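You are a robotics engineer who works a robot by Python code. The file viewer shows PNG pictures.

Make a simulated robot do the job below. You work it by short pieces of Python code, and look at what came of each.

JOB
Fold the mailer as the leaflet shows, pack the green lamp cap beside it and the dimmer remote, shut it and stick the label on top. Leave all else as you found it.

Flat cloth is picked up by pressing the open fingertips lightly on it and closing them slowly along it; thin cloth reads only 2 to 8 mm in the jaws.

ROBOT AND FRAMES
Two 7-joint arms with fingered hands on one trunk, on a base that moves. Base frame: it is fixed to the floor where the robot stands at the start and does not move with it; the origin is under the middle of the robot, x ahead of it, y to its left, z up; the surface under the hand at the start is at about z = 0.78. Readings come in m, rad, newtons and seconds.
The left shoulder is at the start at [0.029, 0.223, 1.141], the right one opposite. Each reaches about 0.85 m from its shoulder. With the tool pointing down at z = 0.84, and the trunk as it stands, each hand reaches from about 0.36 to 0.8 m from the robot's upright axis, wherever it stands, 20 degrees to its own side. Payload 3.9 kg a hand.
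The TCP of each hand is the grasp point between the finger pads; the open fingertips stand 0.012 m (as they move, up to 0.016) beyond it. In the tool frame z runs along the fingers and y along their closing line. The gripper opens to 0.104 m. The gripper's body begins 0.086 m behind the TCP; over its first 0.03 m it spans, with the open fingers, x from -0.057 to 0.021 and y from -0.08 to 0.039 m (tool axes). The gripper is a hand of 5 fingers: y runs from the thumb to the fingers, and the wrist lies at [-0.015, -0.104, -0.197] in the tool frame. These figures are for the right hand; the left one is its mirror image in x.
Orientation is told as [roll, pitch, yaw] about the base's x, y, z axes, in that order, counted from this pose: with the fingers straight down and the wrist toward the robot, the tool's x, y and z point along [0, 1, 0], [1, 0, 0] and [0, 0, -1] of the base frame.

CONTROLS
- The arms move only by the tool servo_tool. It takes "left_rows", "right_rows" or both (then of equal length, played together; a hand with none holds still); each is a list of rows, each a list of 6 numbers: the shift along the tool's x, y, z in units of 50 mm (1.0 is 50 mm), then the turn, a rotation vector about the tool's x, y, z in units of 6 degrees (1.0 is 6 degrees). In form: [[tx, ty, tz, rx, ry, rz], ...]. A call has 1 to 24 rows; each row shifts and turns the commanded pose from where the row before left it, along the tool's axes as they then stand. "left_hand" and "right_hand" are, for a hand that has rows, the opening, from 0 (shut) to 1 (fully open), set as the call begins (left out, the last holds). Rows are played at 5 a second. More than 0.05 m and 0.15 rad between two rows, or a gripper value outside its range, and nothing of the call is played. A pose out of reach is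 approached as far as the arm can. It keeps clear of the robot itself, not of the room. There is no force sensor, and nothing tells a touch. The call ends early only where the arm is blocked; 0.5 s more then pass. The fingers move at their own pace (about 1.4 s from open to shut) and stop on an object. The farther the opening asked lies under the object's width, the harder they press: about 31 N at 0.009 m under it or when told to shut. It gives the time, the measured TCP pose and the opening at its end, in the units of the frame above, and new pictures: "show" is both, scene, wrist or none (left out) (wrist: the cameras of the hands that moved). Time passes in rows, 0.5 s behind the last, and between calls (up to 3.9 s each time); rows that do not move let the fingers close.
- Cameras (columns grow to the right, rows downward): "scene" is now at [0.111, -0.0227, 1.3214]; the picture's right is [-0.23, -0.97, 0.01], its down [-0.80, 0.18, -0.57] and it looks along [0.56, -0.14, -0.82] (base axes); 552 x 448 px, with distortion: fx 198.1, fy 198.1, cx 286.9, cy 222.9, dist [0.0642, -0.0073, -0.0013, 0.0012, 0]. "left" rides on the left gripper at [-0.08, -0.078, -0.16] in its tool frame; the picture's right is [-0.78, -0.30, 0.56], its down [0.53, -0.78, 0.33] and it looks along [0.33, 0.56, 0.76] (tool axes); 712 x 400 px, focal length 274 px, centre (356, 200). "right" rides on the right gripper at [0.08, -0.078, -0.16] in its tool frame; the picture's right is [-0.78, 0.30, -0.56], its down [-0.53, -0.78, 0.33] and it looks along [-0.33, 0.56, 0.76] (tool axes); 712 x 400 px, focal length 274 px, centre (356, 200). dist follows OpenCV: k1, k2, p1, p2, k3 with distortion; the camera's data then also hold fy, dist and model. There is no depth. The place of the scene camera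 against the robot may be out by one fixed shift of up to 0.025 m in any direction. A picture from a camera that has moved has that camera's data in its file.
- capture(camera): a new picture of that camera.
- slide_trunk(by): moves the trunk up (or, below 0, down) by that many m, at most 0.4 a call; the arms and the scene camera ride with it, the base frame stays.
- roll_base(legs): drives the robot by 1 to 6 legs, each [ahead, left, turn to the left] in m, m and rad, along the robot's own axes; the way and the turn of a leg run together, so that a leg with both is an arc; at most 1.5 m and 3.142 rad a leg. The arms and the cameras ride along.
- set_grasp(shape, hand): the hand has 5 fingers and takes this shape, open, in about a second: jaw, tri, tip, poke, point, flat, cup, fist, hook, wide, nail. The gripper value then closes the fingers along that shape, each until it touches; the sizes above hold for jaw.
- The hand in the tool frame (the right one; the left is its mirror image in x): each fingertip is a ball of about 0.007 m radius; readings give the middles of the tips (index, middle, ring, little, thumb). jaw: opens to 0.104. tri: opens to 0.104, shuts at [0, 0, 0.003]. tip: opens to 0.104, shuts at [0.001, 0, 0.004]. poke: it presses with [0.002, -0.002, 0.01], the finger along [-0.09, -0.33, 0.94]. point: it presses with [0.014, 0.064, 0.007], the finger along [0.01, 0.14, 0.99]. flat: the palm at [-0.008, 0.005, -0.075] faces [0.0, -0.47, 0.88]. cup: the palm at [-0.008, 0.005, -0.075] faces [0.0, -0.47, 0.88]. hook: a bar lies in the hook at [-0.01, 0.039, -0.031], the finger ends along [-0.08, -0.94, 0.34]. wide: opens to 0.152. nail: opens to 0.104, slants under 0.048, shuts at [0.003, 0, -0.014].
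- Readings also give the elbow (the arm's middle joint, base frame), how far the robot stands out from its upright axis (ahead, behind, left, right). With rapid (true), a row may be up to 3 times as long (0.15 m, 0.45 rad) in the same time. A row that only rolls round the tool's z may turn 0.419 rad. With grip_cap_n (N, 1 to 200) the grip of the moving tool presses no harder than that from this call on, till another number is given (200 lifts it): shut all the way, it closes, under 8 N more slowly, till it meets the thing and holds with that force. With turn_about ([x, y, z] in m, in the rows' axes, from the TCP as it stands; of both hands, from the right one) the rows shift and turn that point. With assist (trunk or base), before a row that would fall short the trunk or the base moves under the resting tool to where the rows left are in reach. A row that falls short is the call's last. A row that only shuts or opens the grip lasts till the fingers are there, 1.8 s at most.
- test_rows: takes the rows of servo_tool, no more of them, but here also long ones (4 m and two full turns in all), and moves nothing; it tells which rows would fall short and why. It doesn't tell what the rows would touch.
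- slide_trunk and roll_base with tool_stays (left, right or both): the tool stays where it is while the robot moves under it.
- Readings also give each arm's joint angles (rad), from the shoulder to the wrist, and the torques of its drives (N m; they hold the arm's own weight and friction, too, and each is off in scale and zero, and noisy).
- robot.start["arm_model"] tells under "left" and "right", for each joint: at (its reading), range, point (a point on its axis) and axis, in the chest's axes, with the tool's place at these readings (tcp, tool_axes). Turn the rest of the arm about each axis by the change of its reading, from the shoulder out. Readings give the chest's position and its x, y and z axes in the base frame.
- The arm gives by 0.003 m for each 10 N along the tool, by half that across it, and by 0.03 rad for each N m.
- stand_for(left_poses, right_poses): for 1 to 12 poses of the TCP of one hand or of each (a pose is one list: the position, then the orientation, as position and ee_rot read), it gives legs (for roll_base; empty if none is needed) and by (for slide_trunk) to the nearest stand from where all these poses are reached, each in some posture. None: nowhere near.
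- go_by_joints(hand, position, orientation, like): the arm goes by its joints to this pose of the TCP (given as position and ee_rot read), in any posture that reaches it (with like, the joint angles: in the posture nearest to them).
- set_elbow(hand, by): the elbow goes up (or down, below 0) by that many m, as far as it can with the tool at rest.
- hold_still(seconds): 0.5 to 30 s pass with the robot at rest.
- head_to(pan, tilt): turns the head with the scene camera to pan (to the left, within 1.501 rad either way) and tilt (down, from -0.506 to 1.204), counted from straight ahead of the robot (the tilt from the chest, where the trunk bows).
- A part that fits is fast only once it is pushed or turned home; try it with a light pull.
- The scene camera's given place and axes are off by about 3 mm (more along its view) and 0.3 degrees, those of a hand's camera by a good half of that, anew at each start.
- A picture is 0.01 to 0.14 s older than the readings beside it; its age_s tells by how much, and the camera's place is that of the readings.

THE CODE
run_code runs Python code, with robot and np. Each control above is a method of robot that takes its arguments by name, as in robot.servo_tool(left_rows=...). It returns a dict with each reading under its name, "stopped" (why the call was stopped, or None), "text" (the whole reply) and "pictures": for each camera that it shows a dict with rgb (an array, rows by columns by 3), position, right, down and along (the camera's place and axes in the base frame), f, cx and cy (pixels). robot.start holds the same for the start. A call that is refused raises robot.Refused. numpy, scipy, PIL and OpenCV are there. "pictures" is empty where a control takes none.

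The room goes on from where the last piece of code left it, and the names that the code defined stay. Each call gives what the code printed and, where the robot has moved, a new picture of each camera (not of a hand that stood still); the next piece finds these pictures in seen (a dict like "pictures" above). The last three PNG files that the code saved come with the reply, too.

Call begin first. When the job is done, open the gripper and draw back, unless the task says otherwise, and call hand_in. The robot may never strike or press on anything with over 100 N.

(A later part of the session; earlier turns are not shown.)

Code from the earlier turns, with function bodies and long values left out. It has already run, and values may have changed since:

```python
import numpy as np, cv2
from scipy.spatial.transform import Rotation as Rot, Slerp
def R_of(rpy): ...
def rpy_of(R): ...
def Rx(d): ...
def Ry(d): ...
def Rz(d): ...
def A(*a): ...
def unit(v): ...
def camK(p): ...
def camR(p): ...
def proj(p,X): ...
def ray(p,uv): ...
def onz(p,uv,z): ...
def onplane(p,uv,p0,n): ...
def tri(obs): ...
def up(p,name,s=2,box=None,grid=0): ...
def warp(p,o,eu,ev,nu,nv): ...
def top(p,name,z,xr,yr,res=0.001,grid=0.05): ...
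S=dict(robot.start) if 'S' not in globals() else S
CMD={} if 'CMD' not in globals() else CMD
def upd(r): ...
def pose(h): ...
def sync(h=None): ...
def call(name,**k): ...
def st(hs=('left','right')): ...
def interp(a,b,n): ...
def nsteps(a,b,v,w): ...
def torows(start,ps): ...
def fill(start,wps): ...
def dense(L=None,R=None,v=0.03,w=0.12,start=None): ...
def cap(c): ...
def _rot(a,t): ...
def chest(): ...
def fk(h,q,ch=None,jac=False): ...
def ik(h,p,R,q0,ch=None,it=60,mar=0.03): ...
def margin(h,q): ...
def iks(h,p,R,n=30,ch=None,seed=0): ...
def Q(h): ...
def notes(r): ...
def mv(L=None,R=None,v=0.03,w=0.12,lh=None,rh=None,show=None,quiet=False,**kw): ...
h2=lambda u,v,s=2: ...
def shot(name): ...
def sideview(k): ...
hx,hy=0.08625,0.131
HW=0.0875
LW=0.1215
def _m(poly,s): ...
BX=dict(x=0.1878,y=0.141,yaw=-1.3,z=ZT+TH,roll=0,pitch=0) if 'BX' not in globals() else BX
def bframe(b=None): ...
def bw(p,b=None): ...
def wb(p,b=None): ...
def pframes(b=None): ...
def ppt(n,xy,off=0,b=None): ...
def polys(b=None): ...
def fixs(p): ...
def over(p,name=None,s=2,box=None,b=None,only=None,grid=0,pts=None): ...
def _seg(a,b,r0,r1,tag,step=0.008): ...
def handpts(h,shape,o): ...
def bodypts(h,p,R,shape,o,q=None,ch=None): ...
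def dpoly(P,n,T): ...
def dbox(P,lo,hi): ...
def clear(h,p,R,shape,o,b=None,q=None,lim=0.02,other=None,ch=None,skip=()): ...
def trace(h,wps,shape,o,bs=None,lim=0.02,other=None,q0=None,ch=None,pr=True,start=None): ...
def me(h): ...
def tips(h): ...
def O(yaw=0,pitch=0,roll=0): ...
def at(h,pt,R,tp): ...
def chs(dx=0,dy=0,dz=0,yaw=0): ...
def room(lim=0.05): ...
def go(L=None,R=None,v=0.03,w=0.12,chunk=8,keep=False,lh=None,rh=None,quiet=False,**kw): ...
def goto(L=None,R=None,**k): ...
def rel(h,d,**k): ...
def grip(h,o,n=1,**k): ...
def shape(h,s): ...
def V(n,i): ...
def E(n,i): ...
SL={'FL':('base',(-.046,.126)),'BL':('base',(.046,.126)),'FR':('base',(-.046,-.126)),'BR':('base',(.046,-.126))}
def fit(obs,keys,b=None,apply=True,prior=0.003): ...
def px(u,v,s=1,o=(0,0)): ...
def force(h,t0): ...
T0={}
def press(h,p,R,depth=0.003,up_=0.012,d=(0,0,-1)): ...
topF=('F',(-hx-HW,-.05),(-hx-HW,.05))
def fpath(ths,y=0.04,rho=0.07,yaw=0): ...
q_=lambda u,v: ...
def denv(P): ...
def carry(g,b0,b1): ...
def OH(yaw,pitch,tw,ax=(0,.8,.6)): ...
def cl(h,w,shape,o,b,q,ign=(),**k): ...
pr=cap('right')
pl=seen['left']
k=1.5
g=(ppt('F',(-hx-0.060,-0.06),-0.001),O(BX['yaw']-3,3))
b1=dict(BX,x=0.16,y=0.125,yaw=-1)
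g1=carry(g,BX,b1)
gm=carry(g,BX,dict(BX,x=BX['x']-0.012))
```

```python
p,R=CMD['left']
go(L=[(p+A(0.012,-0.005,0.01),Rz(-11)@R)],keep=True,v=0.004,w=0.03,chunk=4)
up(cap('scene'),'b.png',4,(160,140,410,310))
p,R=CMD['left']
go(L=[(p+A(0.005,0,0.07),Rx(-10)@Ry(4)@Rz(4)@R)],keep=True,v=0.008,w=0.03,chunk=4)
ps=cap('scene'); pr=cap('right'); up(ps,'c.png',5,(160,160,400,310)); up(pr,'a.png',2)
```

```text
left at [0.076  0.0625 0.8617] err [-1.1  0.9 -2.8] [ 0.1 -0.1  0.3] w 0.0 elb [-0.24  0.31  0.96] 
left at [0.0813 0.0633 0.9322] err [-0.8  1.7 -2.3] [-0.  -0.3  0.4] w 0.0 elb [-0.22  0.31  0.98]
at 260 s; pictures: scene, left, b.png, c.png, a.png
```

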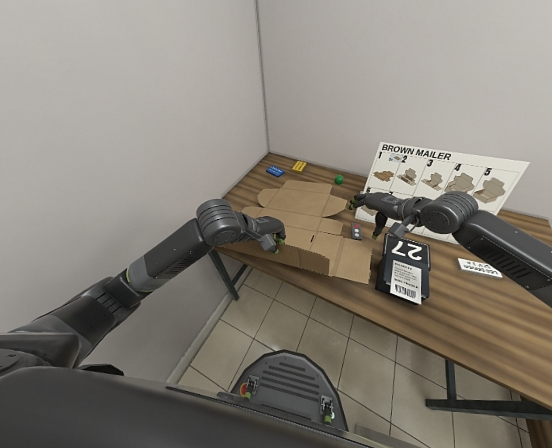

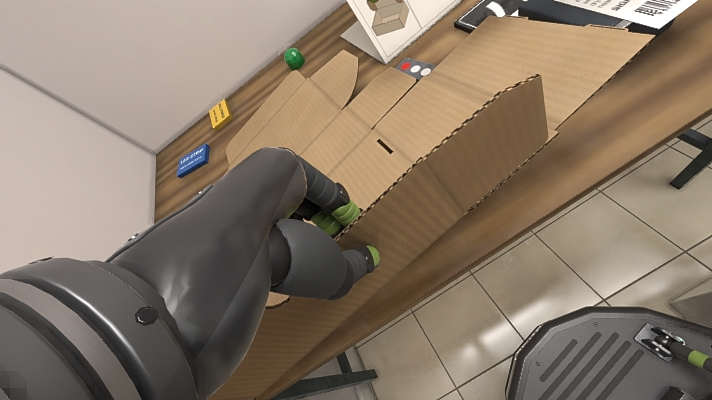

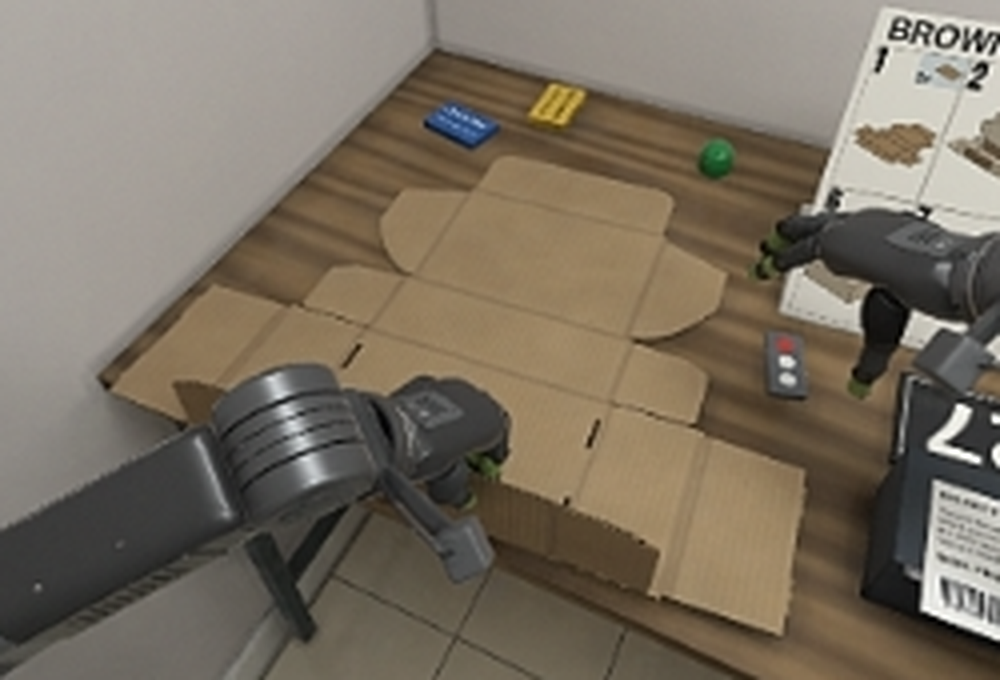

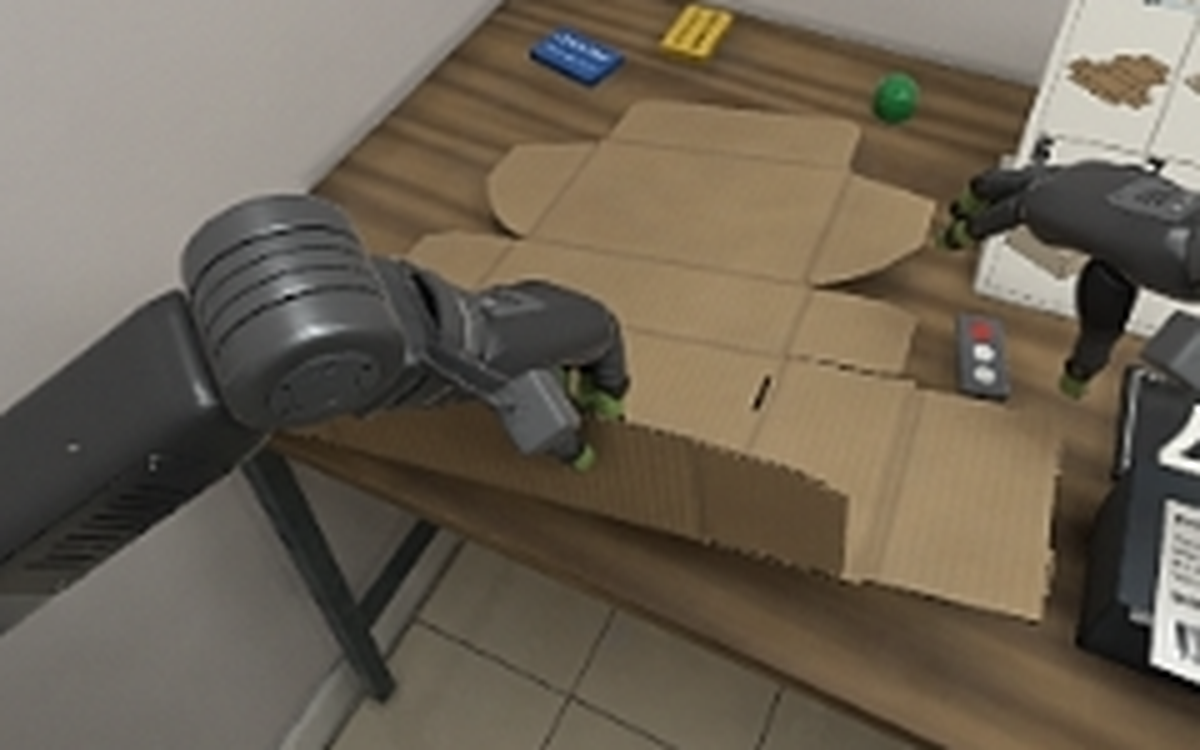

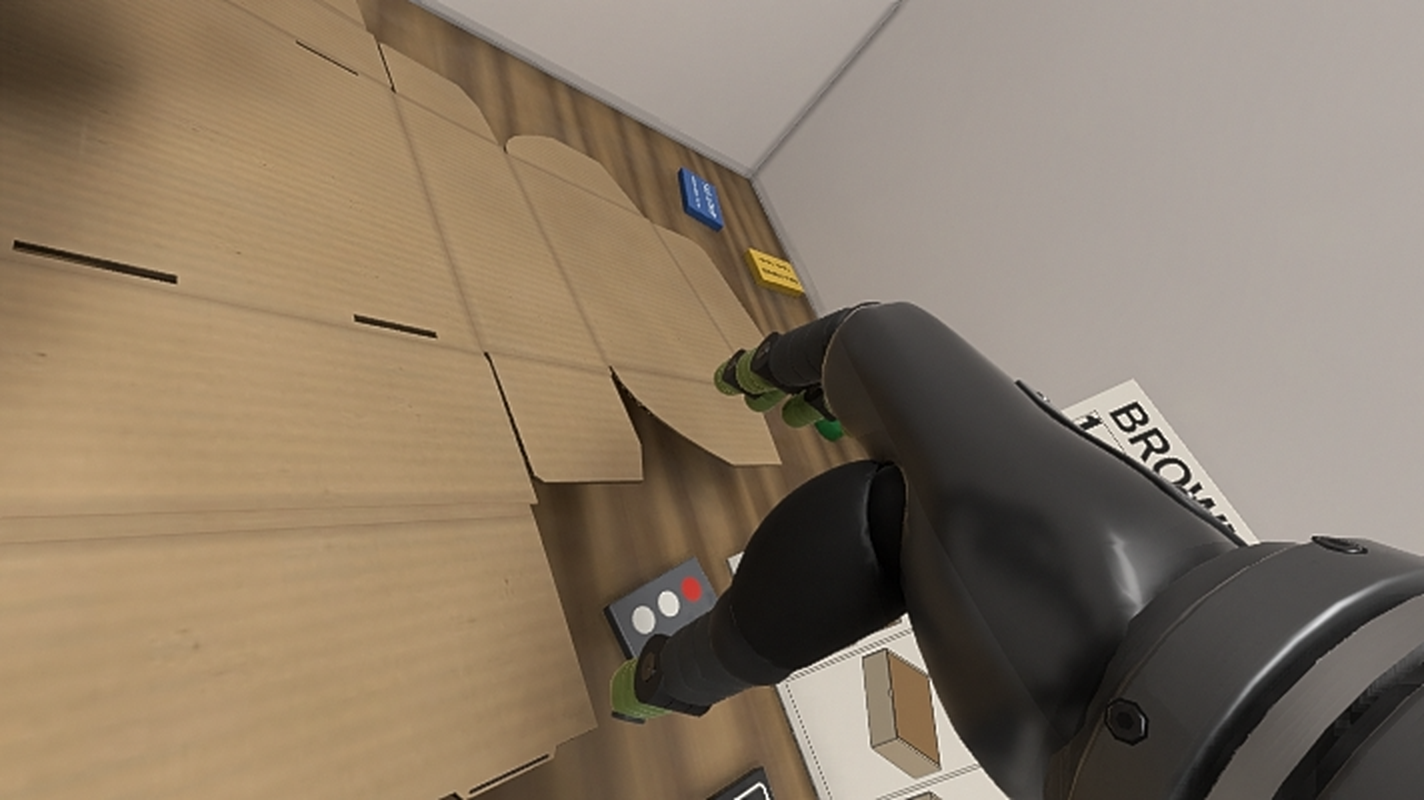

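```python
o=(160,160)
bt=fit([(pr,SL['FR'],px(95,262,2)),(pr,SL['BR'],px(395,326,2)),(pr,SL['BL'],px(326,57,2)),(pr,V('iR',2),px(596,727,2)),(pr,V('dR',3),px(733,465,2)),(pr,V('dR',4),px(781,464,2)),(pr,V('eBR',2),px(641,481,2)),(pr,V('dR',0),px(612,369,2)),(pr,V('dL',0),px(506,150,2)),
 (ps,V('iR',1),px(1044,620,5,o)),(ps,V('dR',0),px(810,284,5,o)),(ps,V('dL',4),px(517,147,5,o)),(ps,V('dR',4),px(934,202,5,o)),(ps,V('lid',1),px(852,168,5,o)),(ps,SL['BR'],px(761,394,5,o)),(ps,V('eFR',2),px(846,494,5,o))],
 ['x','y','z','yaw','roll','pitch','F','B','lid','oR'],dict(b1,z=0.84,roll=-8,pitch=8,yaw=0),apply=False)
P=polys(bt); print(P['dR']); print(P['iR']);print(P['iL']); print(P['tuck'][[2,5]])
x0=hx+HW; ch=chs(0.045,0,0)
res=[]
for (fx,fy) in ((x0+.062,-LW-.052),(x0+.09,-LW-.058)):
 for yaw in (45,60,75,90):
  for pitch in (35,45,55,65):
   for tw in (-20,0,20):
    R=O(yaw,pitch)@Rz(tw); p=ppt('dR',(fx,fy),0,bt); q,e=ik('right',p,R,Q('right'),ch)
    w=cl('right',(p,R),'jaw',0.35,bt,q,ch=ch)
    if e<1e-3: res.append((min(w.values()),round(fx-x0,3),yaw,pitch,tw,round(margin('right',q),2),dict(sorted(w.items(),key=lambda x:x[1])[:4])))
res.sort(key=lambda r:-r[0])
for r_ in res[:12]: print(r_)
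```

```text
fit {'x': 0.1563, 'y': 0.1135, 'z': 0.8513, 'yaw': 1.6, 'roll': -8.2, 'pitch': 9.5, 'F': 84.9, 'B': 1.5, 'lid': 1.3, 'oR': 0.3} res px [0.5 0.3 0.1 0.3 0.4 0.4 1.7 3.  0.6 1.7 0.5 0.2 1.7 0.8 1.4 1.7]
[[ 0.3371 -0.0014  0.8416]
 [ 0.3421 -0.021   0.8439]
 [ 0.3665 -0.0499  0.8455]
 [ 0.4137 -0.078   0.8443]
 [ 0.4732 -0.0759  0.8373]
 [ 0.4969  0.0042  0.8227]]
[[ 0.0859 -0.1132  0.8975]
 [ 0.0924 -0.1991  0.9098]
 [ 0.2507 -0.1946  0.8833]
 [ 0.2501 -0.1086  0.87  ]]
[[0.0626 0.3356 0.8331]
 [0.0601 0.4217 0.8205]
 [0.2184 0.4261 0.794 ]
 [0.2268 0.3402 0.8056]]
[[0.5768 0.0164 0.8119]
 [0.5654 0.2379 0.7804]]
(7, 0.062, 75, 45, 20, 0.7, {'dR:fing': 7, 'dR:thumb': 8, 'iR:cam': 16, 'block:wrist': 19})
(6, 0.062, 45, 35, -20, 0.87, {'dR:fing': 6, 'dR:thumb': 6, 'iR:cam': 8, 'lid:fing': 25})
(6, 0.062, 45, 35, 0, 0.87, {'dR:thumb': 6, 'iR:wrist': 8, 'dR:fing': 8, 'eBR:thumb': 23})
(6, 0.062, 60, 35, 0, 0.82, {'dR:thumb': 6, 'dR:fing': 8, 'iR:cam': 23, 'lid:fing': 27})
(6, 0.062, 75, 35, 0, 0.66, {'dR:thumb': 6, 'dR:fing': 7, 'iR:cam': 23, 'lid:fing': 26})
(6, 0.062, 90, 35, 20, 0.49, {'dR:fing': 6, 'dR:thumb': 6, 'lid:fing': 26, 'table:thumb': 38})
(5, 0.062, 60, 35, -20, 0.76, {'dR:fing': 5, 'dR:thumb': 5, 'iR:cam': 6, 'lid:fing': 24})
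(5, 0.062, 75, 35, 20, 0.8, {'dR:fing': 5, 'dR:thumb': 6, 'lid:fing': 28, 'table:thumb': 38})
(4, 0.062, 60, 35, 20, 0.9, {'dR:fing': 4, 'dR:thumb': 5, 'iR:wrist': 15, 'eBR:thumb': 26})
(2, 0.062, 45, 35, 20, 0.72, {'dR:fing': 2, 'dR:thumb': 2, 'iR:wrist': 6, 'iR:fore': 13})
(2, 0.09, 75, 45, 20, 0.56, {'dR:thumb': 2, 'dR:fing': 7, 'leaflet:palm': 19, 'iR:cam': 21})
(1, 0.09, 60, 35, -20, 0.53, {'dR:thumb': 1, 'dR:fing': 5, 'iR:cam': 18, 'lid:fing': 29})
at 260 s; pictures: none, as the robot has not moved
```

```python
bf=dict(BX,x=0.158,y=0.115,yaw=1.6,z=0.783,roll=0,pitch=0,F=84,B=0,lid=0,dR=0,oR=0)
fp=(x0+.062,-LW-.052)
holdL=(bw((0.0,-0.06,0.0115),bf),O(5,0)); qL,e=ik('left',*holdL,Q('left'),ch); oth=bodypts('left',*holdL,'jaw',0.4,qL,ch); print(qL,e)
for yaw,pitch,tw in [(75,45,20),(90,35,20),(80,40,20)]:
    print(yaw,pitch,tw)
    Rg=O(yaw,pitch)@Rz(tw); q=ik('right',ppt('dR',fp,0,bt),Rg,Q('right'),ch)[0]
    Rrel=pframes(dict(bt,dR=20))['dR'][1].T@Rg
    for th in (20,40,60,80,95):
        b=dict(bf,B=th,lid=8,dR=20); R=pframes(b)['dR'][1]@Rrel; p=ppt('dR',fp,0,b); q,e=ik('right',p,R,q,ch)
        print(th,p.round(3),'e %.3f m %.2f'%(e,margin('right',q)),q.round(1),{k:v for k,v in clear('right',p,R,'jaw',0.05,b,q,0.03,oth,ch).items() if k not in('dR:fing','dR:thumb')},{k:v for k,v in clear('left',*holdL,'jaw',0.4,b,None,0.02).items() if not k.startswith(('base','table'))})
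```

```text
[ 0.3479  0.4014 -0.8359  1.9104  0.0734 -1.3524  0.7916] 6.815117538235882e-07
75 45 20
20 [ 0.378 -0.049  0.858] e 0.000 m 0.52 [ 0.6  0.1 -0.2  0.7  2.3 -1.  -2.4] {'iR:cam': 13, 'table:wrist': 5, 'table:cam': 15, 'table:fore': 20, 'block:wrist': -32, 'block:fore': -47, 'plate:wrist': -1, 'plate:fore': 13} {}
40 [ 0.344 -0.05   0.897] e 0.000 m 0.40 [ 0.4  0.1 -0.2  0.9  2.3 -1.1 -2.6] {'iR:cam': -2, 'table:wrist': 14, 'table:cam': 0, 'table:fore': 29, 'block:wrist': -54, 'block:cam': 28, 'block:fore': -46, 'plate:wrist': 12, 'plate:fore': 27} {}
60 [ 0.299 -0.051  0.923] e 0.000 m 0.12 [ 0.4  0.1 -0.2  1.1  2.3 -1.3 -2.9] {'iR:cam': -21, 'table:wrist': 15, 'table:cam': -19, 'table:fore': 29, 'block:wrist': -64, 'block:cam': 28, 'block:fore': -49, 'plate:wrist': 25} {}
80 [ 0.249 -0.053  0.932] e 0.013 m 0.03 [ 0.4 -0.4  0.7  1.2  1.5 -1.9 -3. ] {'iR:wrist': 29, 'iR:cam': -22, 'table:wrist': 8, 'table:cam': -38, 'table:fore': 23, 'block:wrist': -71, 'block:cam': 27, 'block:fore': -54} {}
95 [ 0.21  -0.054  0.927] e 0.053 m 0.03 [ 0.3 -0.3  0.6  1.4  1.6 -2.  -3. ] {'iR:wrist': 22, 'iR:cam': -10, 'table:wrist': -3, 'table:cam': -38, 'block:wrist': -72, 'block:cam': 27, 'block:fore': -22} {}
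90 35 20
20 [ 0.378 -0.049  0.858] e 0.000 m 0.61 [ 0.6  0.3 -0.5  0.9  2.3 -0.9 -2.1] {'block:wrist': 8, 'block:cam': 10, 'block:fore': 9} {}
40 [ 0.344 -0.05   0.897] e 0.000 m 0.59 [ 0.5  0.3 -0.5  1.2  2.2 -0.8 -2.4] {'block:wrist': 0, 'block:cam': 9, 'block:fore': 15} {}
60 [ 0.299 -0.051  0.923] e 0.000 m 0.26 [ 0.3  0.3 -0.4  1.4  2.2 -0.9 -2.7] {'iR:cam': 19, 'table:cam': 22, 'block:wrist': -2, 'block:cam': 9, 'block:fore': 9, 'cab:upper': 10, 'cab:fore': 14} {}
80 [ 0.249 -0.053  0.932] e 0.000 m 0.03 [ 0.1  0.   0.   1.5  1.9 -1.2 -3. ] {'iR:cam': -7, 'table:cam': -5, 'block:wrist': -20, 'block:cam': 8, 'block:fore': -10, 'cab:fore': 30} {}
95 [ 0.21  -0.054  0.927] e 0.141 m 0.03 [-0.1 -0.1  0.1  1.6  1.7 -1.5 -3. ] {'iR:cam': -28, 'table:cam': -26, 'table:fore': 29, 'block:wrist': -42, 'block:cam': 8, 'block:fore': -14} {}
80 40 20
20 [ 0.378 -0.049  0.858] e 0.000 m 0.56 [ 0.6  0.2 -0.4  0.8  2.3 -0.9 -2.3] {'iR:cam': 30, 'block:wrist': -26, 'block:cam': 25, 'block:fore': -26, 'plate:wrist': 24} {}
40 [ 0.344 -0.05   0.897] e 0.000 m 0.47 [ 0.4  0.2 -0.3  1.1  2.3 -1.  -2.5] {'iR:cam': 15, 'table:cam': 17, 'block:wrist': -39, 'block:cam': 24, 'block:fore': -24} {}
60 [ 0.299 -0.051  0.923] e 0.000 m 0.17 [ 0.3  0.2 -0.2  1.2  2.3 -1.1 -2.8] {'iR:cam': -6, 'table:cam': -3, 'block:wrist': -41, 'block:cam': 24, 'block:fore': -26, 'cab:upper': 25, 'cab:fore': 27} {}
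80 [ 0.249 -0.053  0.932] e 0.001 m 0.03 [ 0.3 -0.3  0.5  1.3  1.6 -1.7 -3. ] {'iR:cam': -29, 'table:wrist': 25, 'table:cam': -27, 'block:wrist': -54, 'block:cam': 23, 'block:fore': -38} {}
95 [ 0.21  -0.054  0.927] e 0.115 m 0.03 [ 0.1 -0.4  0.6  1.4  1.5 -2.  -3. ] {'iR:cam': -15, 'table:wrist': 9, 'table:cam': -45, 'table:fore': 10, 'block:wrist': -70, 'block:cam': 23, 'block:fore': -55} {}
at 260 s; pictures: none, as the robot has not moved
```

```python
r=call('roll_base',legs=[[0.04,-0.008,0.05]],tool_stays='both'); print(notes(r)); st(); sync('right'); print(CMD['left'][0]-pose('left')[0]); sync('left')
grip('right',0.45,3)
Rg=O(75,40)@Rz(12); pg=ppt('dR',fp,0,bt); d=A(np.cos(np.radians(70)),np.sin(np.radians(70)),0)
wp=[(pg-d*0.06+A(0,0,0.04),Rg),(pg-d*0.05+A(0,0,0.003),Rg),(pg,Rg)]
trace('right',wp,'jaw',0.45,bt,lim=0.025,other=me('left'))
goto(R=wp[:2],v=0.015); over(cap('right'),'a.png',1.5,b=bt,pts=[pg])
```

```text
[]
left p [0.0814 0.0634 0.932 ] rpy [-10.4  -0.9 -10.7] w 0.0003 jaw q [ 0.42  0.62 -0.65  2.34  0.64 -1.48  0.64] elb [-0.21   0.317  0.976]
right p [ 0.2724 -0.1382  0.9493] rpy [  0.  -15.   55.2] w 0.0968 jaw q [ 0.9   1.01 -1.08  1.97  1.01 -0.72  0.26] elb [ 0.052 -0.539  1.113]
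t 263.2 base [-0.235, -0.1035, 0.261] chest [-0.2612, -0.1157, 1.2211]
[ 0.0007 -0.0018  0.0025]
0 [ 0.378 -0.107  0.882] e 0.000 m 0.63 [ 0.7  0.6 -0.7  1.2  2.2 -0.6 -1.3] {}
1 [ 0.381 -0.098  0.845] e 0.000 m 0.64 [ 0.7  0.5 -0.7  1.   2.2 -0.7 -1.4] {'dR:fing': 9, 'remote:thumb': 25}
2 [ 0.398 -0.051  0.842] e 0.000 m 0.65 [ 0.7  0.4 -0.7  0.9  2.2 -0.7 -1.5] {'iR:cam': 18, 'dR:fing': 9, 'dR:thumb': 11}
right at [ 0.38   -0.0968  0.8444] err [-1.2  1.  -0.6] [0.  0.  0.2] w 0.0475 elb [ 0.05 -0.42  0.99] {'right:leaflet': 46}
at 270 s; pictures: scene, right, a.png
```

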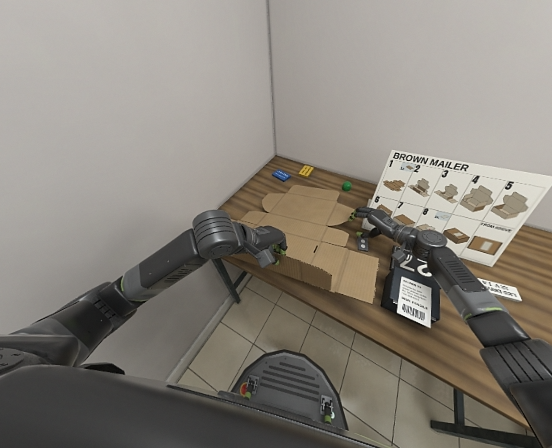

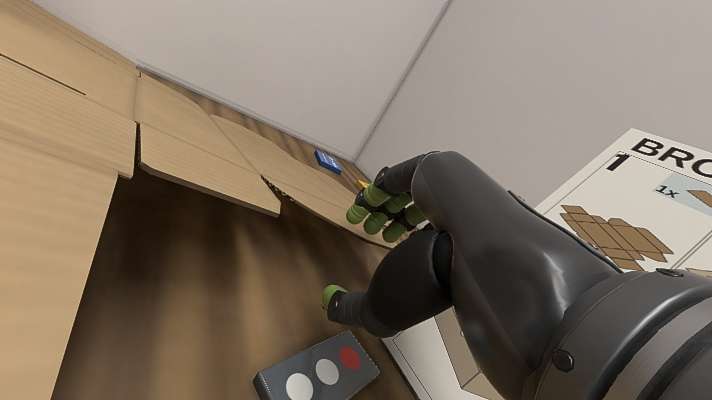

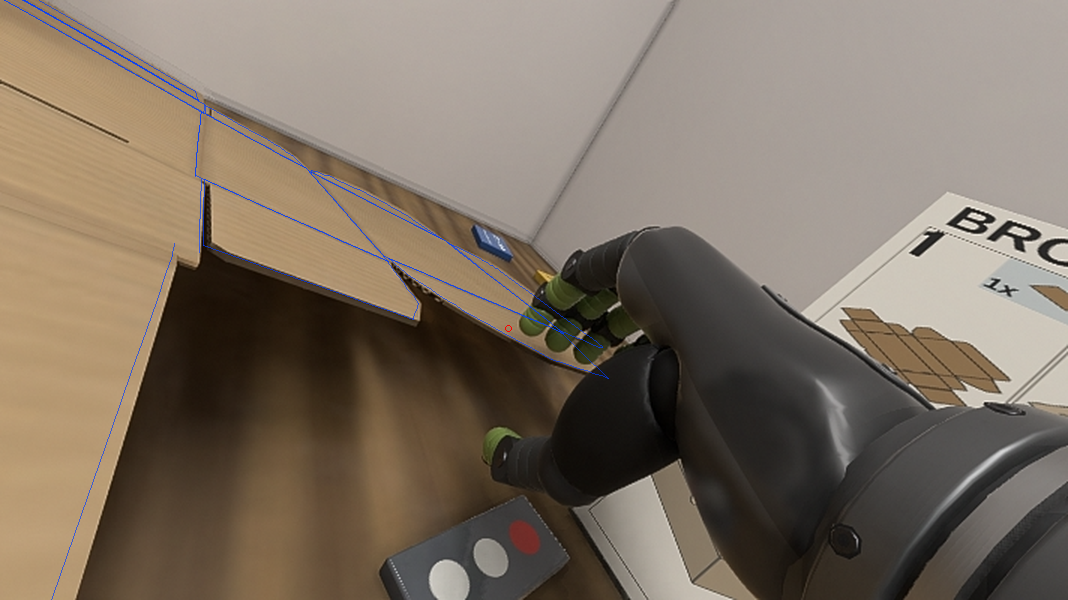

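```python
print(clear('right',*pose('right'),'jaw',0.45,bt,Q('right'),0.06))
pg2=pg+A(0.003,0.006,0.001)
goto(R=[(pg2,Rg)],v=0.008); print(clear('right',*pose('right'),'jaw',0.45,bt,Q('right'),0.04))
grip('right',0,4,grip_cap_n=7); print(S['right_width'],S['right_fingertips'])
up(cap('scene'),'c.png',5,(190,160,430,310))
```

```text
{'eBR:fing': 50, 'eBR:thumb': 55, 'iR:cam': 27, 'dR:fing': 9, 'dR:thumb': 53, 'table:thumb': 35, 'leaflet:fing': 44, 'block:wrist': 32, 'block:cam': 45, 'block:fore': 40, 'remote:thumb': 24}
right at [ 0.4016 -0.0444  0.8438] err [0.3 0.4 0.8] [-0.1  0.1 -0.4] w 0.0475 elb [ 0.07 -0.37  1.  ] 
{'lid:fing': 27, 'iR:cam': 23, 'dR:fing': 16, 'dR:thumb': 5, 'table:thumb': 34}
0.0073 [[0.006, 0.0051, 0.0035], [-0.0121, 0.0097, 0.0047], [-0.0271, 0.0098, 0.0004], [-0.0431, 0.0056, -0.012], [-0.0001, -0.0133, 0.0029]]
at 274 s; pictures: scene, right, c.png
```

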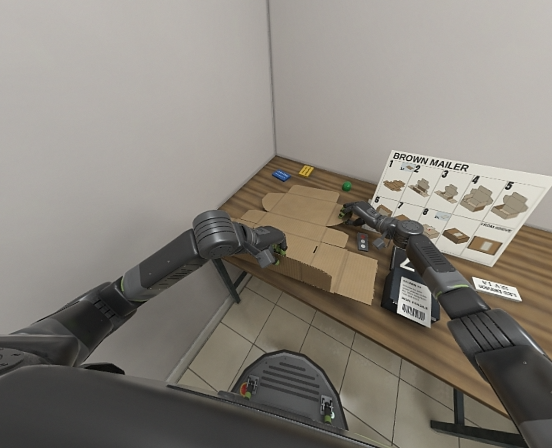

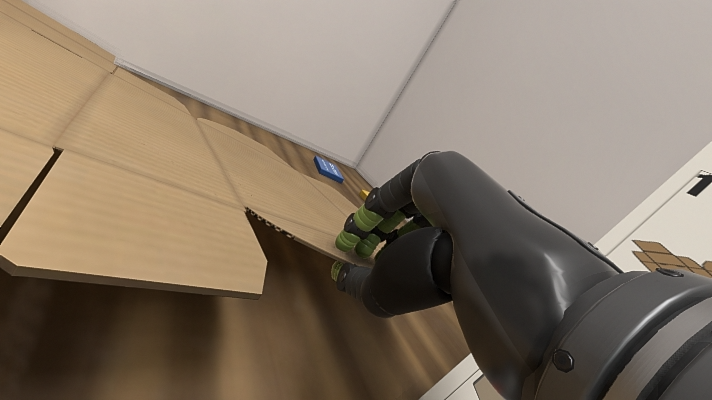

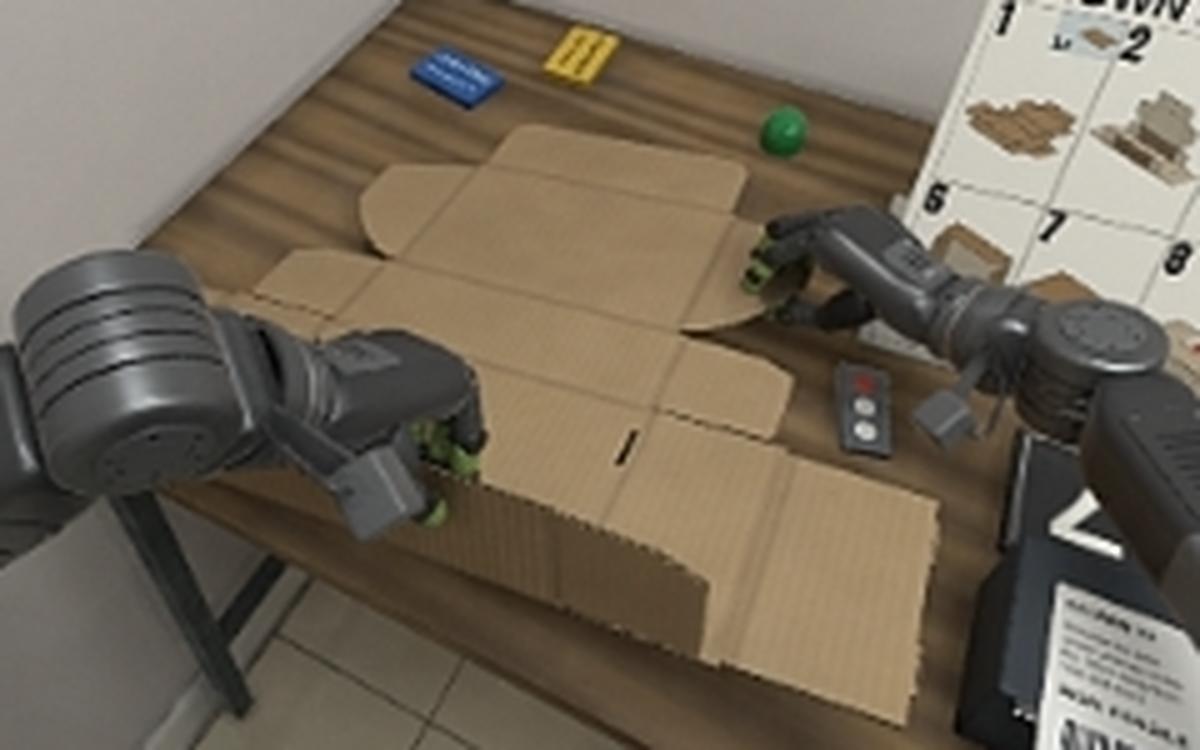

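```python
bf=dict(BX,x=0.163,y=0.118,yaw=1.6,z=0.783,roll=0,pitch=0,F=84,B=0,lid=0,dR=0,oR=0)
tgt=ppt('F',(-hx-0.062,-0.06),-0.001,dict(bf,F=88))
print(tgt)
go(L=[(tgt+A(0,0,0.003),O(-5,0))],keep=True,v=0.006,w=0.02,chunk=8)
grip('left',0.15,2); grip('left',0.4,3)
rel('left',(0.0,0,0.06),v=0.012,quiet=True)
up(cap('scene'),'c.png',5,(190,140,430,310)); up(cap('right'),'a.png',3,(200,120,520,340))
```

```text
[0.0753 0.0555 0.8449]
left at [0.0743 0.0555 0.8492] err [-1.  -0.   1.3] [ 0.1 -0.  -0.2] w 0.0003 elb [-0.23  0.29  0.95]
at 283 s; pictures: scene, left, c.png, a.png
```

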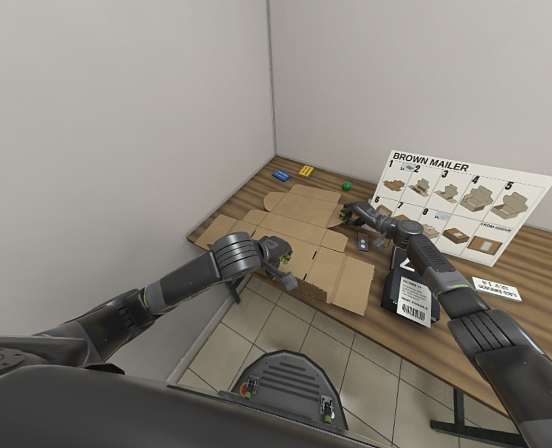

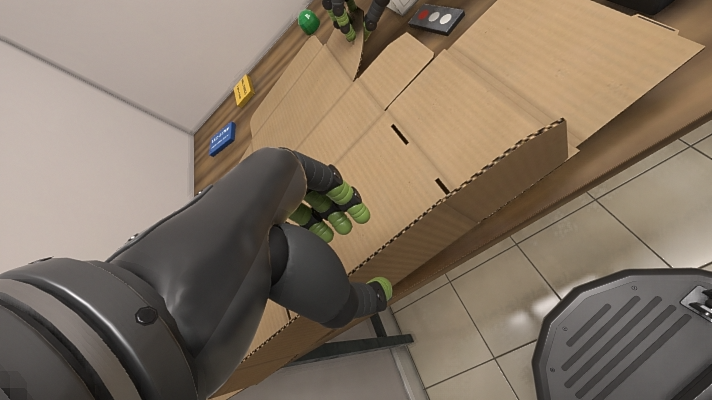

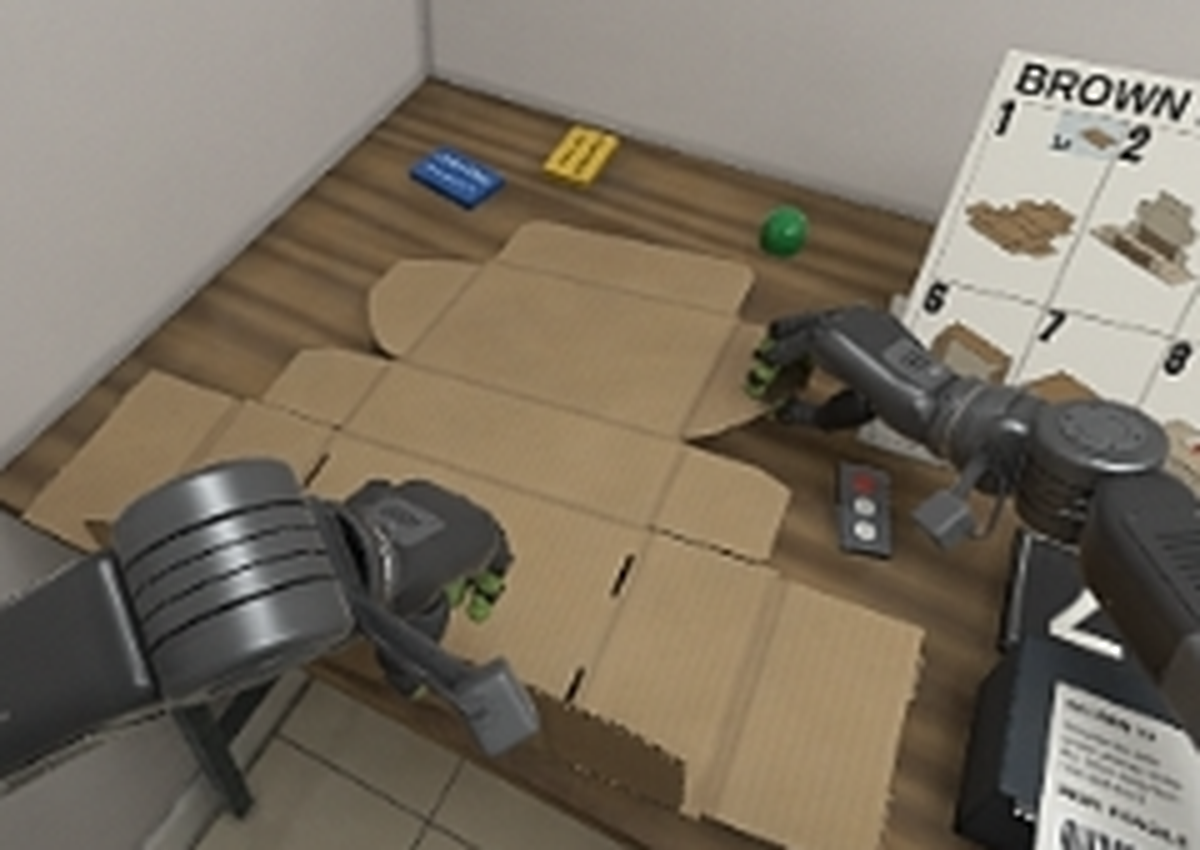

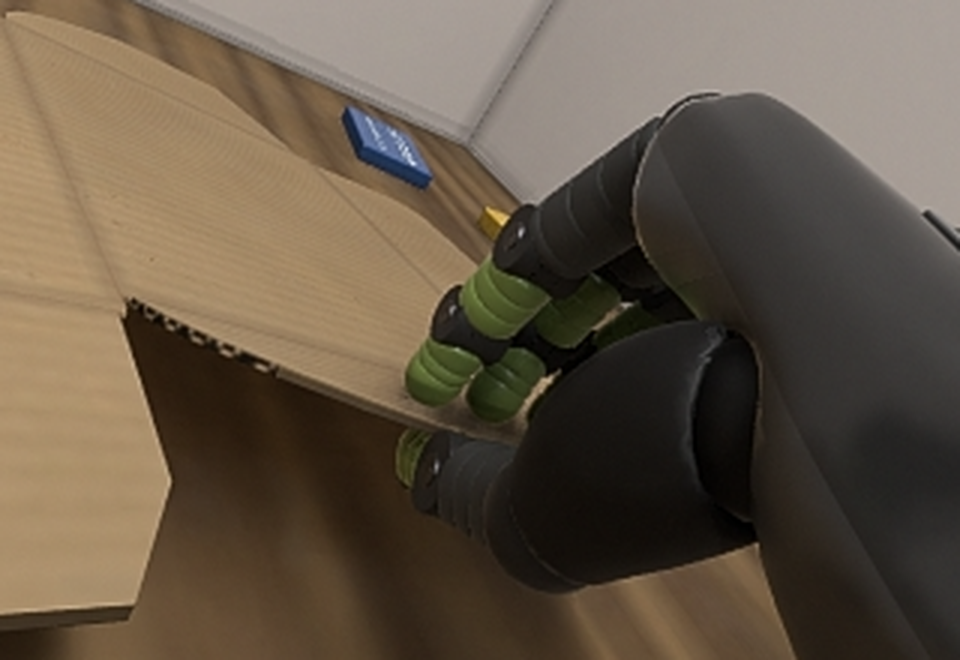

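```python
hold=(bw((0.005,-0.07,0.0115),bf),O(3,0))
goto(L=[(hold[0]+A(0,0,0.115),hold[1])],v=0.02,quiet=True)
goto(L=[(hold[0]+A(0,0,0.04),hold[1])],v=0.02,quiet=True); T0['left']=np.array(S['left_joint torques'])
go(L=[(hold[0]+A(0,0,-0.006),hold[1])],v=0.005); print(force('left',T0['left']),tips('left')[:,2])
ps=cap('scene'); pr=cap('right'); pl=cap('left')
up(ps,'c.png',5,(190,140,430,320)); up(pr,'a.png',2,(0,0,500,400))
```

```text
left at [0.1708 0.0465 0.7962] err [ 0.8 -1.7  7.7] [-0.2 -1.  -0.3] w 0.0422 elb [-0.18  0.23  0.94] 
[ 1.2222 -1.6748 10.0533] [0.7926 0.7929 0.7952 0.8078 0.7926]
at 289 s; pictures: scene, left, c.png, a.png
```

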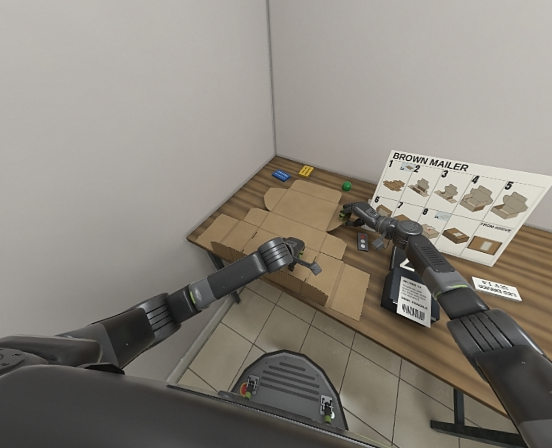

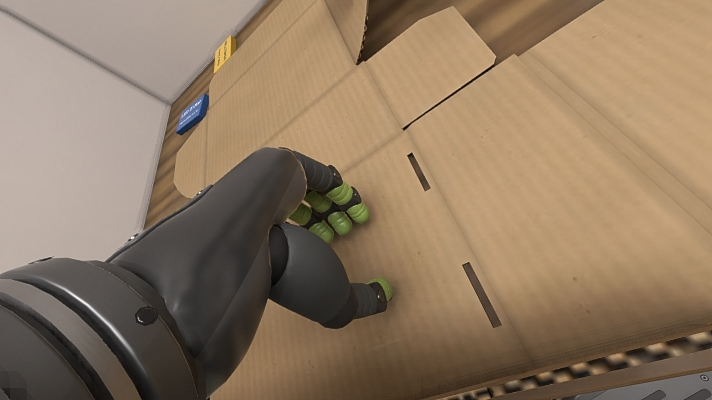

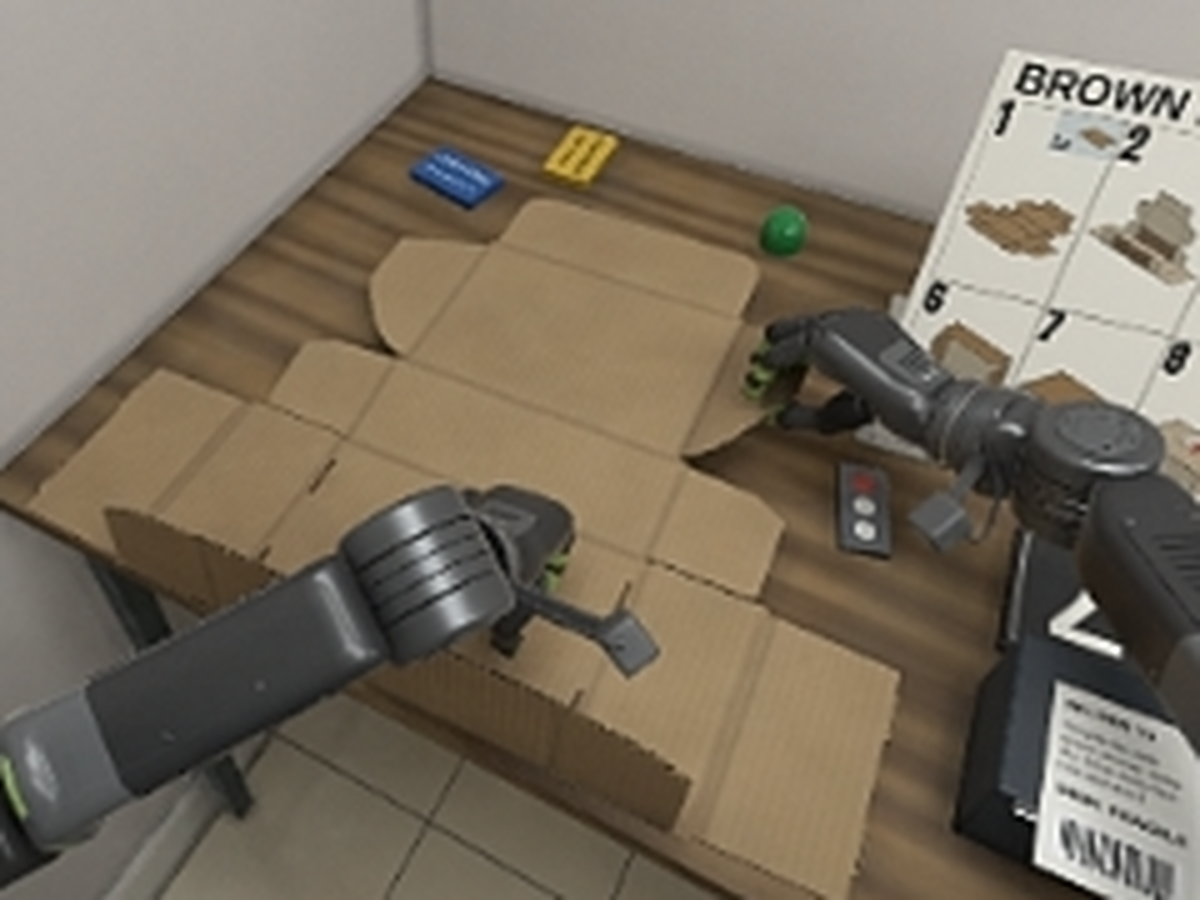

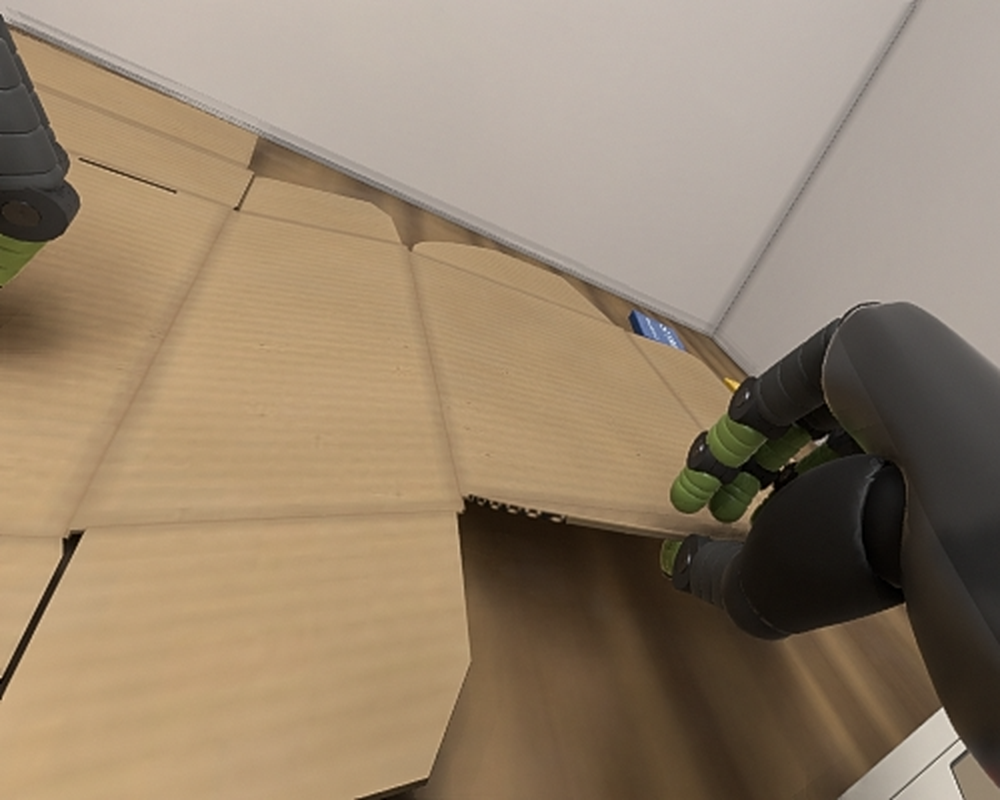

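```python
o=(190,140)
BX.update(bf)
fit([(pl,SL['BR'],(419,171)),(pl,SL['FR'],(481,295)),(pl,V('eBR',2),(453,6)),(pl,V('dR',0),(358,62)),(pl,topF,(600,364)),(pr,SL['BL'],px(128,175,2)),(pr,V('dR',0),px(465,498,2)),(pr,V('dL',0),px(411,250,2)),(pr,V('eBR',2),px(428,779,2)),(pr,E('dR',2),px(630,531,2)),
 (ps,V('dL',4),px(402,239,5,o)),(ps,V('lid',1),px(741,318,5,o)),(ps,V('iL',2),px(160,368,5,o)),(ps,V('iR',2),px(900,671,5,o)),(ps,V('tuck',2),px(754,257,5,o))],['x','y','yaw','F','B','lid','dR','tuck'],dict(BX,B=12,dR=25))
t,Rf=pframes()['dR']; loc=(pose('right')[0]-t)@Rf; print('pinch in flap',loc-A(x0,-LW,0),'thumb',(tips('right')[4]-t)@Rf-A(x0,-LW,0))
print('angle y_tool vs normal',np.degrees(np.arccos(pose('right')[1][:,1]@Rf[:,2])))
oth=me('left')
def best(th,prevR,q):
    b=dict(BX,B=th,lid=3,dR=32,tuck=0); T=pframes(b)['dR']; p=T[0]+T[1]@loc; n=T[1][:,2]; out=[]
    for yaw in range(70,141,10):
      for pitch in (15,25,35,45):
        for tw in (0,15,30,45):
            R=O(yaw,pitch)@Rz(tw); an=np.degrees(np.arccos(R[:,1]@n)); dr=np.degrees(np.linalg.norm(Rot.from_matrix(R@prevR.T).as_rotvec()))
            if an>30 or dr>28: continue
            qq,e=ik('right',p,R,q)
            if e>1e-3 or margin('right',qq)<0.15: continue
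            c={k:v for k,v in clear('right',p,R,'jaw',0.07,b,qq,0.04,oth).items() if k not in('dR:fing','dR:thumb')}
            out.append((min(list(c.values())+[30])-an*0.5-dr*0.2,yaw,pitch,tw,round(an),qq,R,p,c))
    out.sort(key=lambda x:-x[0]); return out[0] if out else None
q=Q('right'); Rp=pose('right')[1]; path=[]
for th in (25,40,55,70,85,100):
    r_=best(th,Rp,q)
    if r_ is None: print(th,'none'); break
    _,yaw,pitch,tw,an,q,Rp,p,c=r_; path.append((p,Rp)); print(th,p.round(3),yaw,pitch,tw,an,q.round(1),c)
```

```text
fit {'x': 0.167, 'y': 0.1154, 'yaw': 0.1, 'F': 92.8, 'B': 13.1, 'lid': -12.7, 'dR': 31.7, 'tuck': 5.7} res px [0.8 3.9 2.1 2.8 0.  1.6 2.5 0.7 2.1 0.  1.  1.4 1.1 1.4 2. ]
pinch in flap [ 0.0629 -0.0533  0.0133] thumb [ 0.0573 -0.0533 -0.0023]
angle y_tool vs normal 27.653724420971823
25 [ 0.37  -0.044  0.884] 90 45 0 25 [ 0.9  0.3 -0.7  0.5  2.2 -1.2 -1.8] {'lid:fing': 38, 'dR:palm': 23}
40 [ 0.34  -0.044  0.911] 110 35 0 22 [ 1.2  0.2 -0.8  0.2  2.1 -1.6 -1.9] {'lid:fing': 28, 'dR:palm': 7}
55 [ 0.304 -0.044  0.929] 120 15 0 25 [ 1.2  0.3 -1.   0.8  1.9 -1.5 -1.5] {'lid:fing': 16, 'lid:palm': 37, 'dR:palm': 10, 'dR:wrist': 28}
70 [ 0.264 -0.044  0.937] 140 15 0 7 [ 1.2  0.3 -1.1  0.8  1.9 -1.7 -1.7] {'lid:fing': 16, 'lid:palm': 17, 'tuck:fing': 38, 'tuck:palm': 21, 'dR:palm': -7, 'dR:wrist': 30}
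85 [ 0.224 -0.044  0.934] 140 15 0 16 [ 1.1  0.4 -1.1  1.1  1.9 -1.6 -1.5] {'lid:fing': 9, 'lid:palm': 0, 'tuck:fing': 26, 'tuck:palm': 15, 'dR:palm': -14}
100 [ 0.186 -0.044  0.922] 140 15 0 27 [ 1.   0.4 -1.1  1.3  1.9 -1.6 -1.5] {'lid:fing': -10, 'lid:palm': -13, 'tuck:fing': 29, 'tuck:palm': 25, 'dR:palm': -13, 'other:fing': 38}
at 289 s; pictures: none, as the robot has not moved
```

```python
def best(th,prevR,q,lid=-8):
    b=dict(BX,B=th,lid=lid,dR=32,tuck=0); T=pframes(b)['dR']; p=T[0]+T[1]@loc; n=T[1][:,2]; out=[]
    for yaw in range(70,141,10):
      for pitch in (25,35,45,55,65):
        for tw in (-15,0,15,30,45):
            R=O(yaw,pitch)@Rz(tw); an=np.degrees(np.arccos(R[:,1]@n)); dr=np.degrees(np.linalg.norm(Rot.from_matrix(R@prevR.T).as_rotvec()))
            if an>35 or dr>25: continue
            qq,e=ik('right',p,R,q)
            if e>1e-3 or margin('right',qq)<0.15: continue
            c={k:v for k,v in clear('right',p,R,'jaw',0.07,b,qq,0.04,oth).items() if k not in('dR:fing','dR:thumb')}
            out.append((min(list(c.values())+[22])-an*0.3-dr*0.1,yaw,pitch,tw,round(an),qq,R,p,c))
    out.sort(key=lambda x:-x[0]); return out[0] if out else None
q=Q('right'); Rp=pose('right')[1]; path=[]
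for th in (25,40,55,70,85,100):
    r_=best(th,Rp,q)
    if r_ is None: print(th,'none'); break
    _,yaw,pitch,tw,an,q,Rp,p,c=r_; path.append((p,Rp)); print(th,p.round(3),yaw,pitch,tw,an,q.round(1),c)
```

```text
25 [ 0.381 -0.044  0.876] 70 45 -15 19 [ 0.8  0.4 -0.6  0.9  2.2 -0.9 -1.8] {}
40 [ 0.353 -0.044  0.906] 90 55 -15 12 [ 1.   0.2 -0.6  0.2  2.3 -1.5 -2.2] {'dR:palm': 24, 'block:cam': 33}
55 [ 0.318 -0.044  0.928] 80 65 -15 31 [ 0.6  0.4 -0.5  1.   2.4 -1.2 -2. ] {'dR:palm': 19, 'block:wrist': 28, 'block:cam': 17, 'block:fore': 30}
70 [ 0.278 -0.044  0.939] 90 45 -15 34 [ 0.7  0.5 -0.7  1.3  2.2 -1.1 -1.6] {'lid:fing': 28, 'dR:palm': -4}
85 [ 0.237 -0.044  0.94 ] 110 35 -15 29 [ 0.9  0.5 -0.9  1.2  2.1 -1.4 -1.6] {'lid:fing': 14, 'lid:palm': 28, 'tuck:fing': 38, 'tuck:palm': 36, 'dR:palm': -12}
100 [ 0.197 -0.044  0.931] 110 25 -15 33 [ 0.9  0.6 -0.9  1.4  2.  -1.3 -1.4] {'lid:fing': 4, 'lid:palm': 10, 'tuck:fing': 28, 'tuck:palm': 26, 'dR:palm': -11}
at 289 s; pictures: none, as the robot has not moved
```

```python
def arc(th,yaw,pitch,tw,lid=-8):
    b=dict(BX,B=th,lid=lid,dR=32,tuck=0); T=pframes(b)['dR']; return (T[0]+T[1]@loc,O(yaw,pitch)@Rz(tw)),b
WB=[arc(25,78,44,0),arc(40,85,50,-12),arc(55,90,54,-15),arc(65,94,52,-15)]
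trace('right',[w for w,b in WB],'jaw',0.07,[b for w,b in WB],lim=0.035,other=oth)
go(R=[w for w,b in WB[:3]],v=0.006,w=0.04,chunk=24,keep=True); print(S['right_width'],force('left',T0['left']),pose('left')[0])
over(cap('scene'),'c.png',4,(180,110,430,320),b=WB[2][1]); cap('left');
```

```text
0 [ 0.381 -0.044  0.876] e 0.000 m 0.67 [ 0.8  0.4 -0.7  0.8  2.2 -0.9 -1.7] {'dR:fing': 5, 'dR:thumb': -6}
1 [ 0.353 -0.044  0.906] e 0.000 m 0.62 [ 0.8  0.4 -0.6  0.7  2.2 -1.2 -1.9] {'dR:fing': 5, 'dR:palm': 26, 'dR:thumb': -9}
2 [ 0.318 -0.044  0.928] e 0.000 m 0.58 [ 0.8  0.4 -0.6  0.9  2.3 -1.3 -1.9] {'dR:fing': -2, 'dR:palm': 7, 'dR:thumb': -9}
3 [ 0.292 -0.044  0.937] e 0.000 m 0.59 [ 0.8  0.4 -0.6  1.   2.3 -1.3 -1.8] {'lid:fing': 31, 'dR:fing': -7, 'dR:palm': -4, 'dR:thumb': -9}
right at [ 0.3187 -0.0442  0.9288] err [ 1.  -0.2  1.1] [ 0.   0.2 -0.2] w 0.0001 elb [ 0.08 -0.37  1.01] 
0.0001 [0.9138 0.5542 8.0211] [0.1722 0.0485 0.7955]
at 294 s; pictures: scene, right, c.png
```

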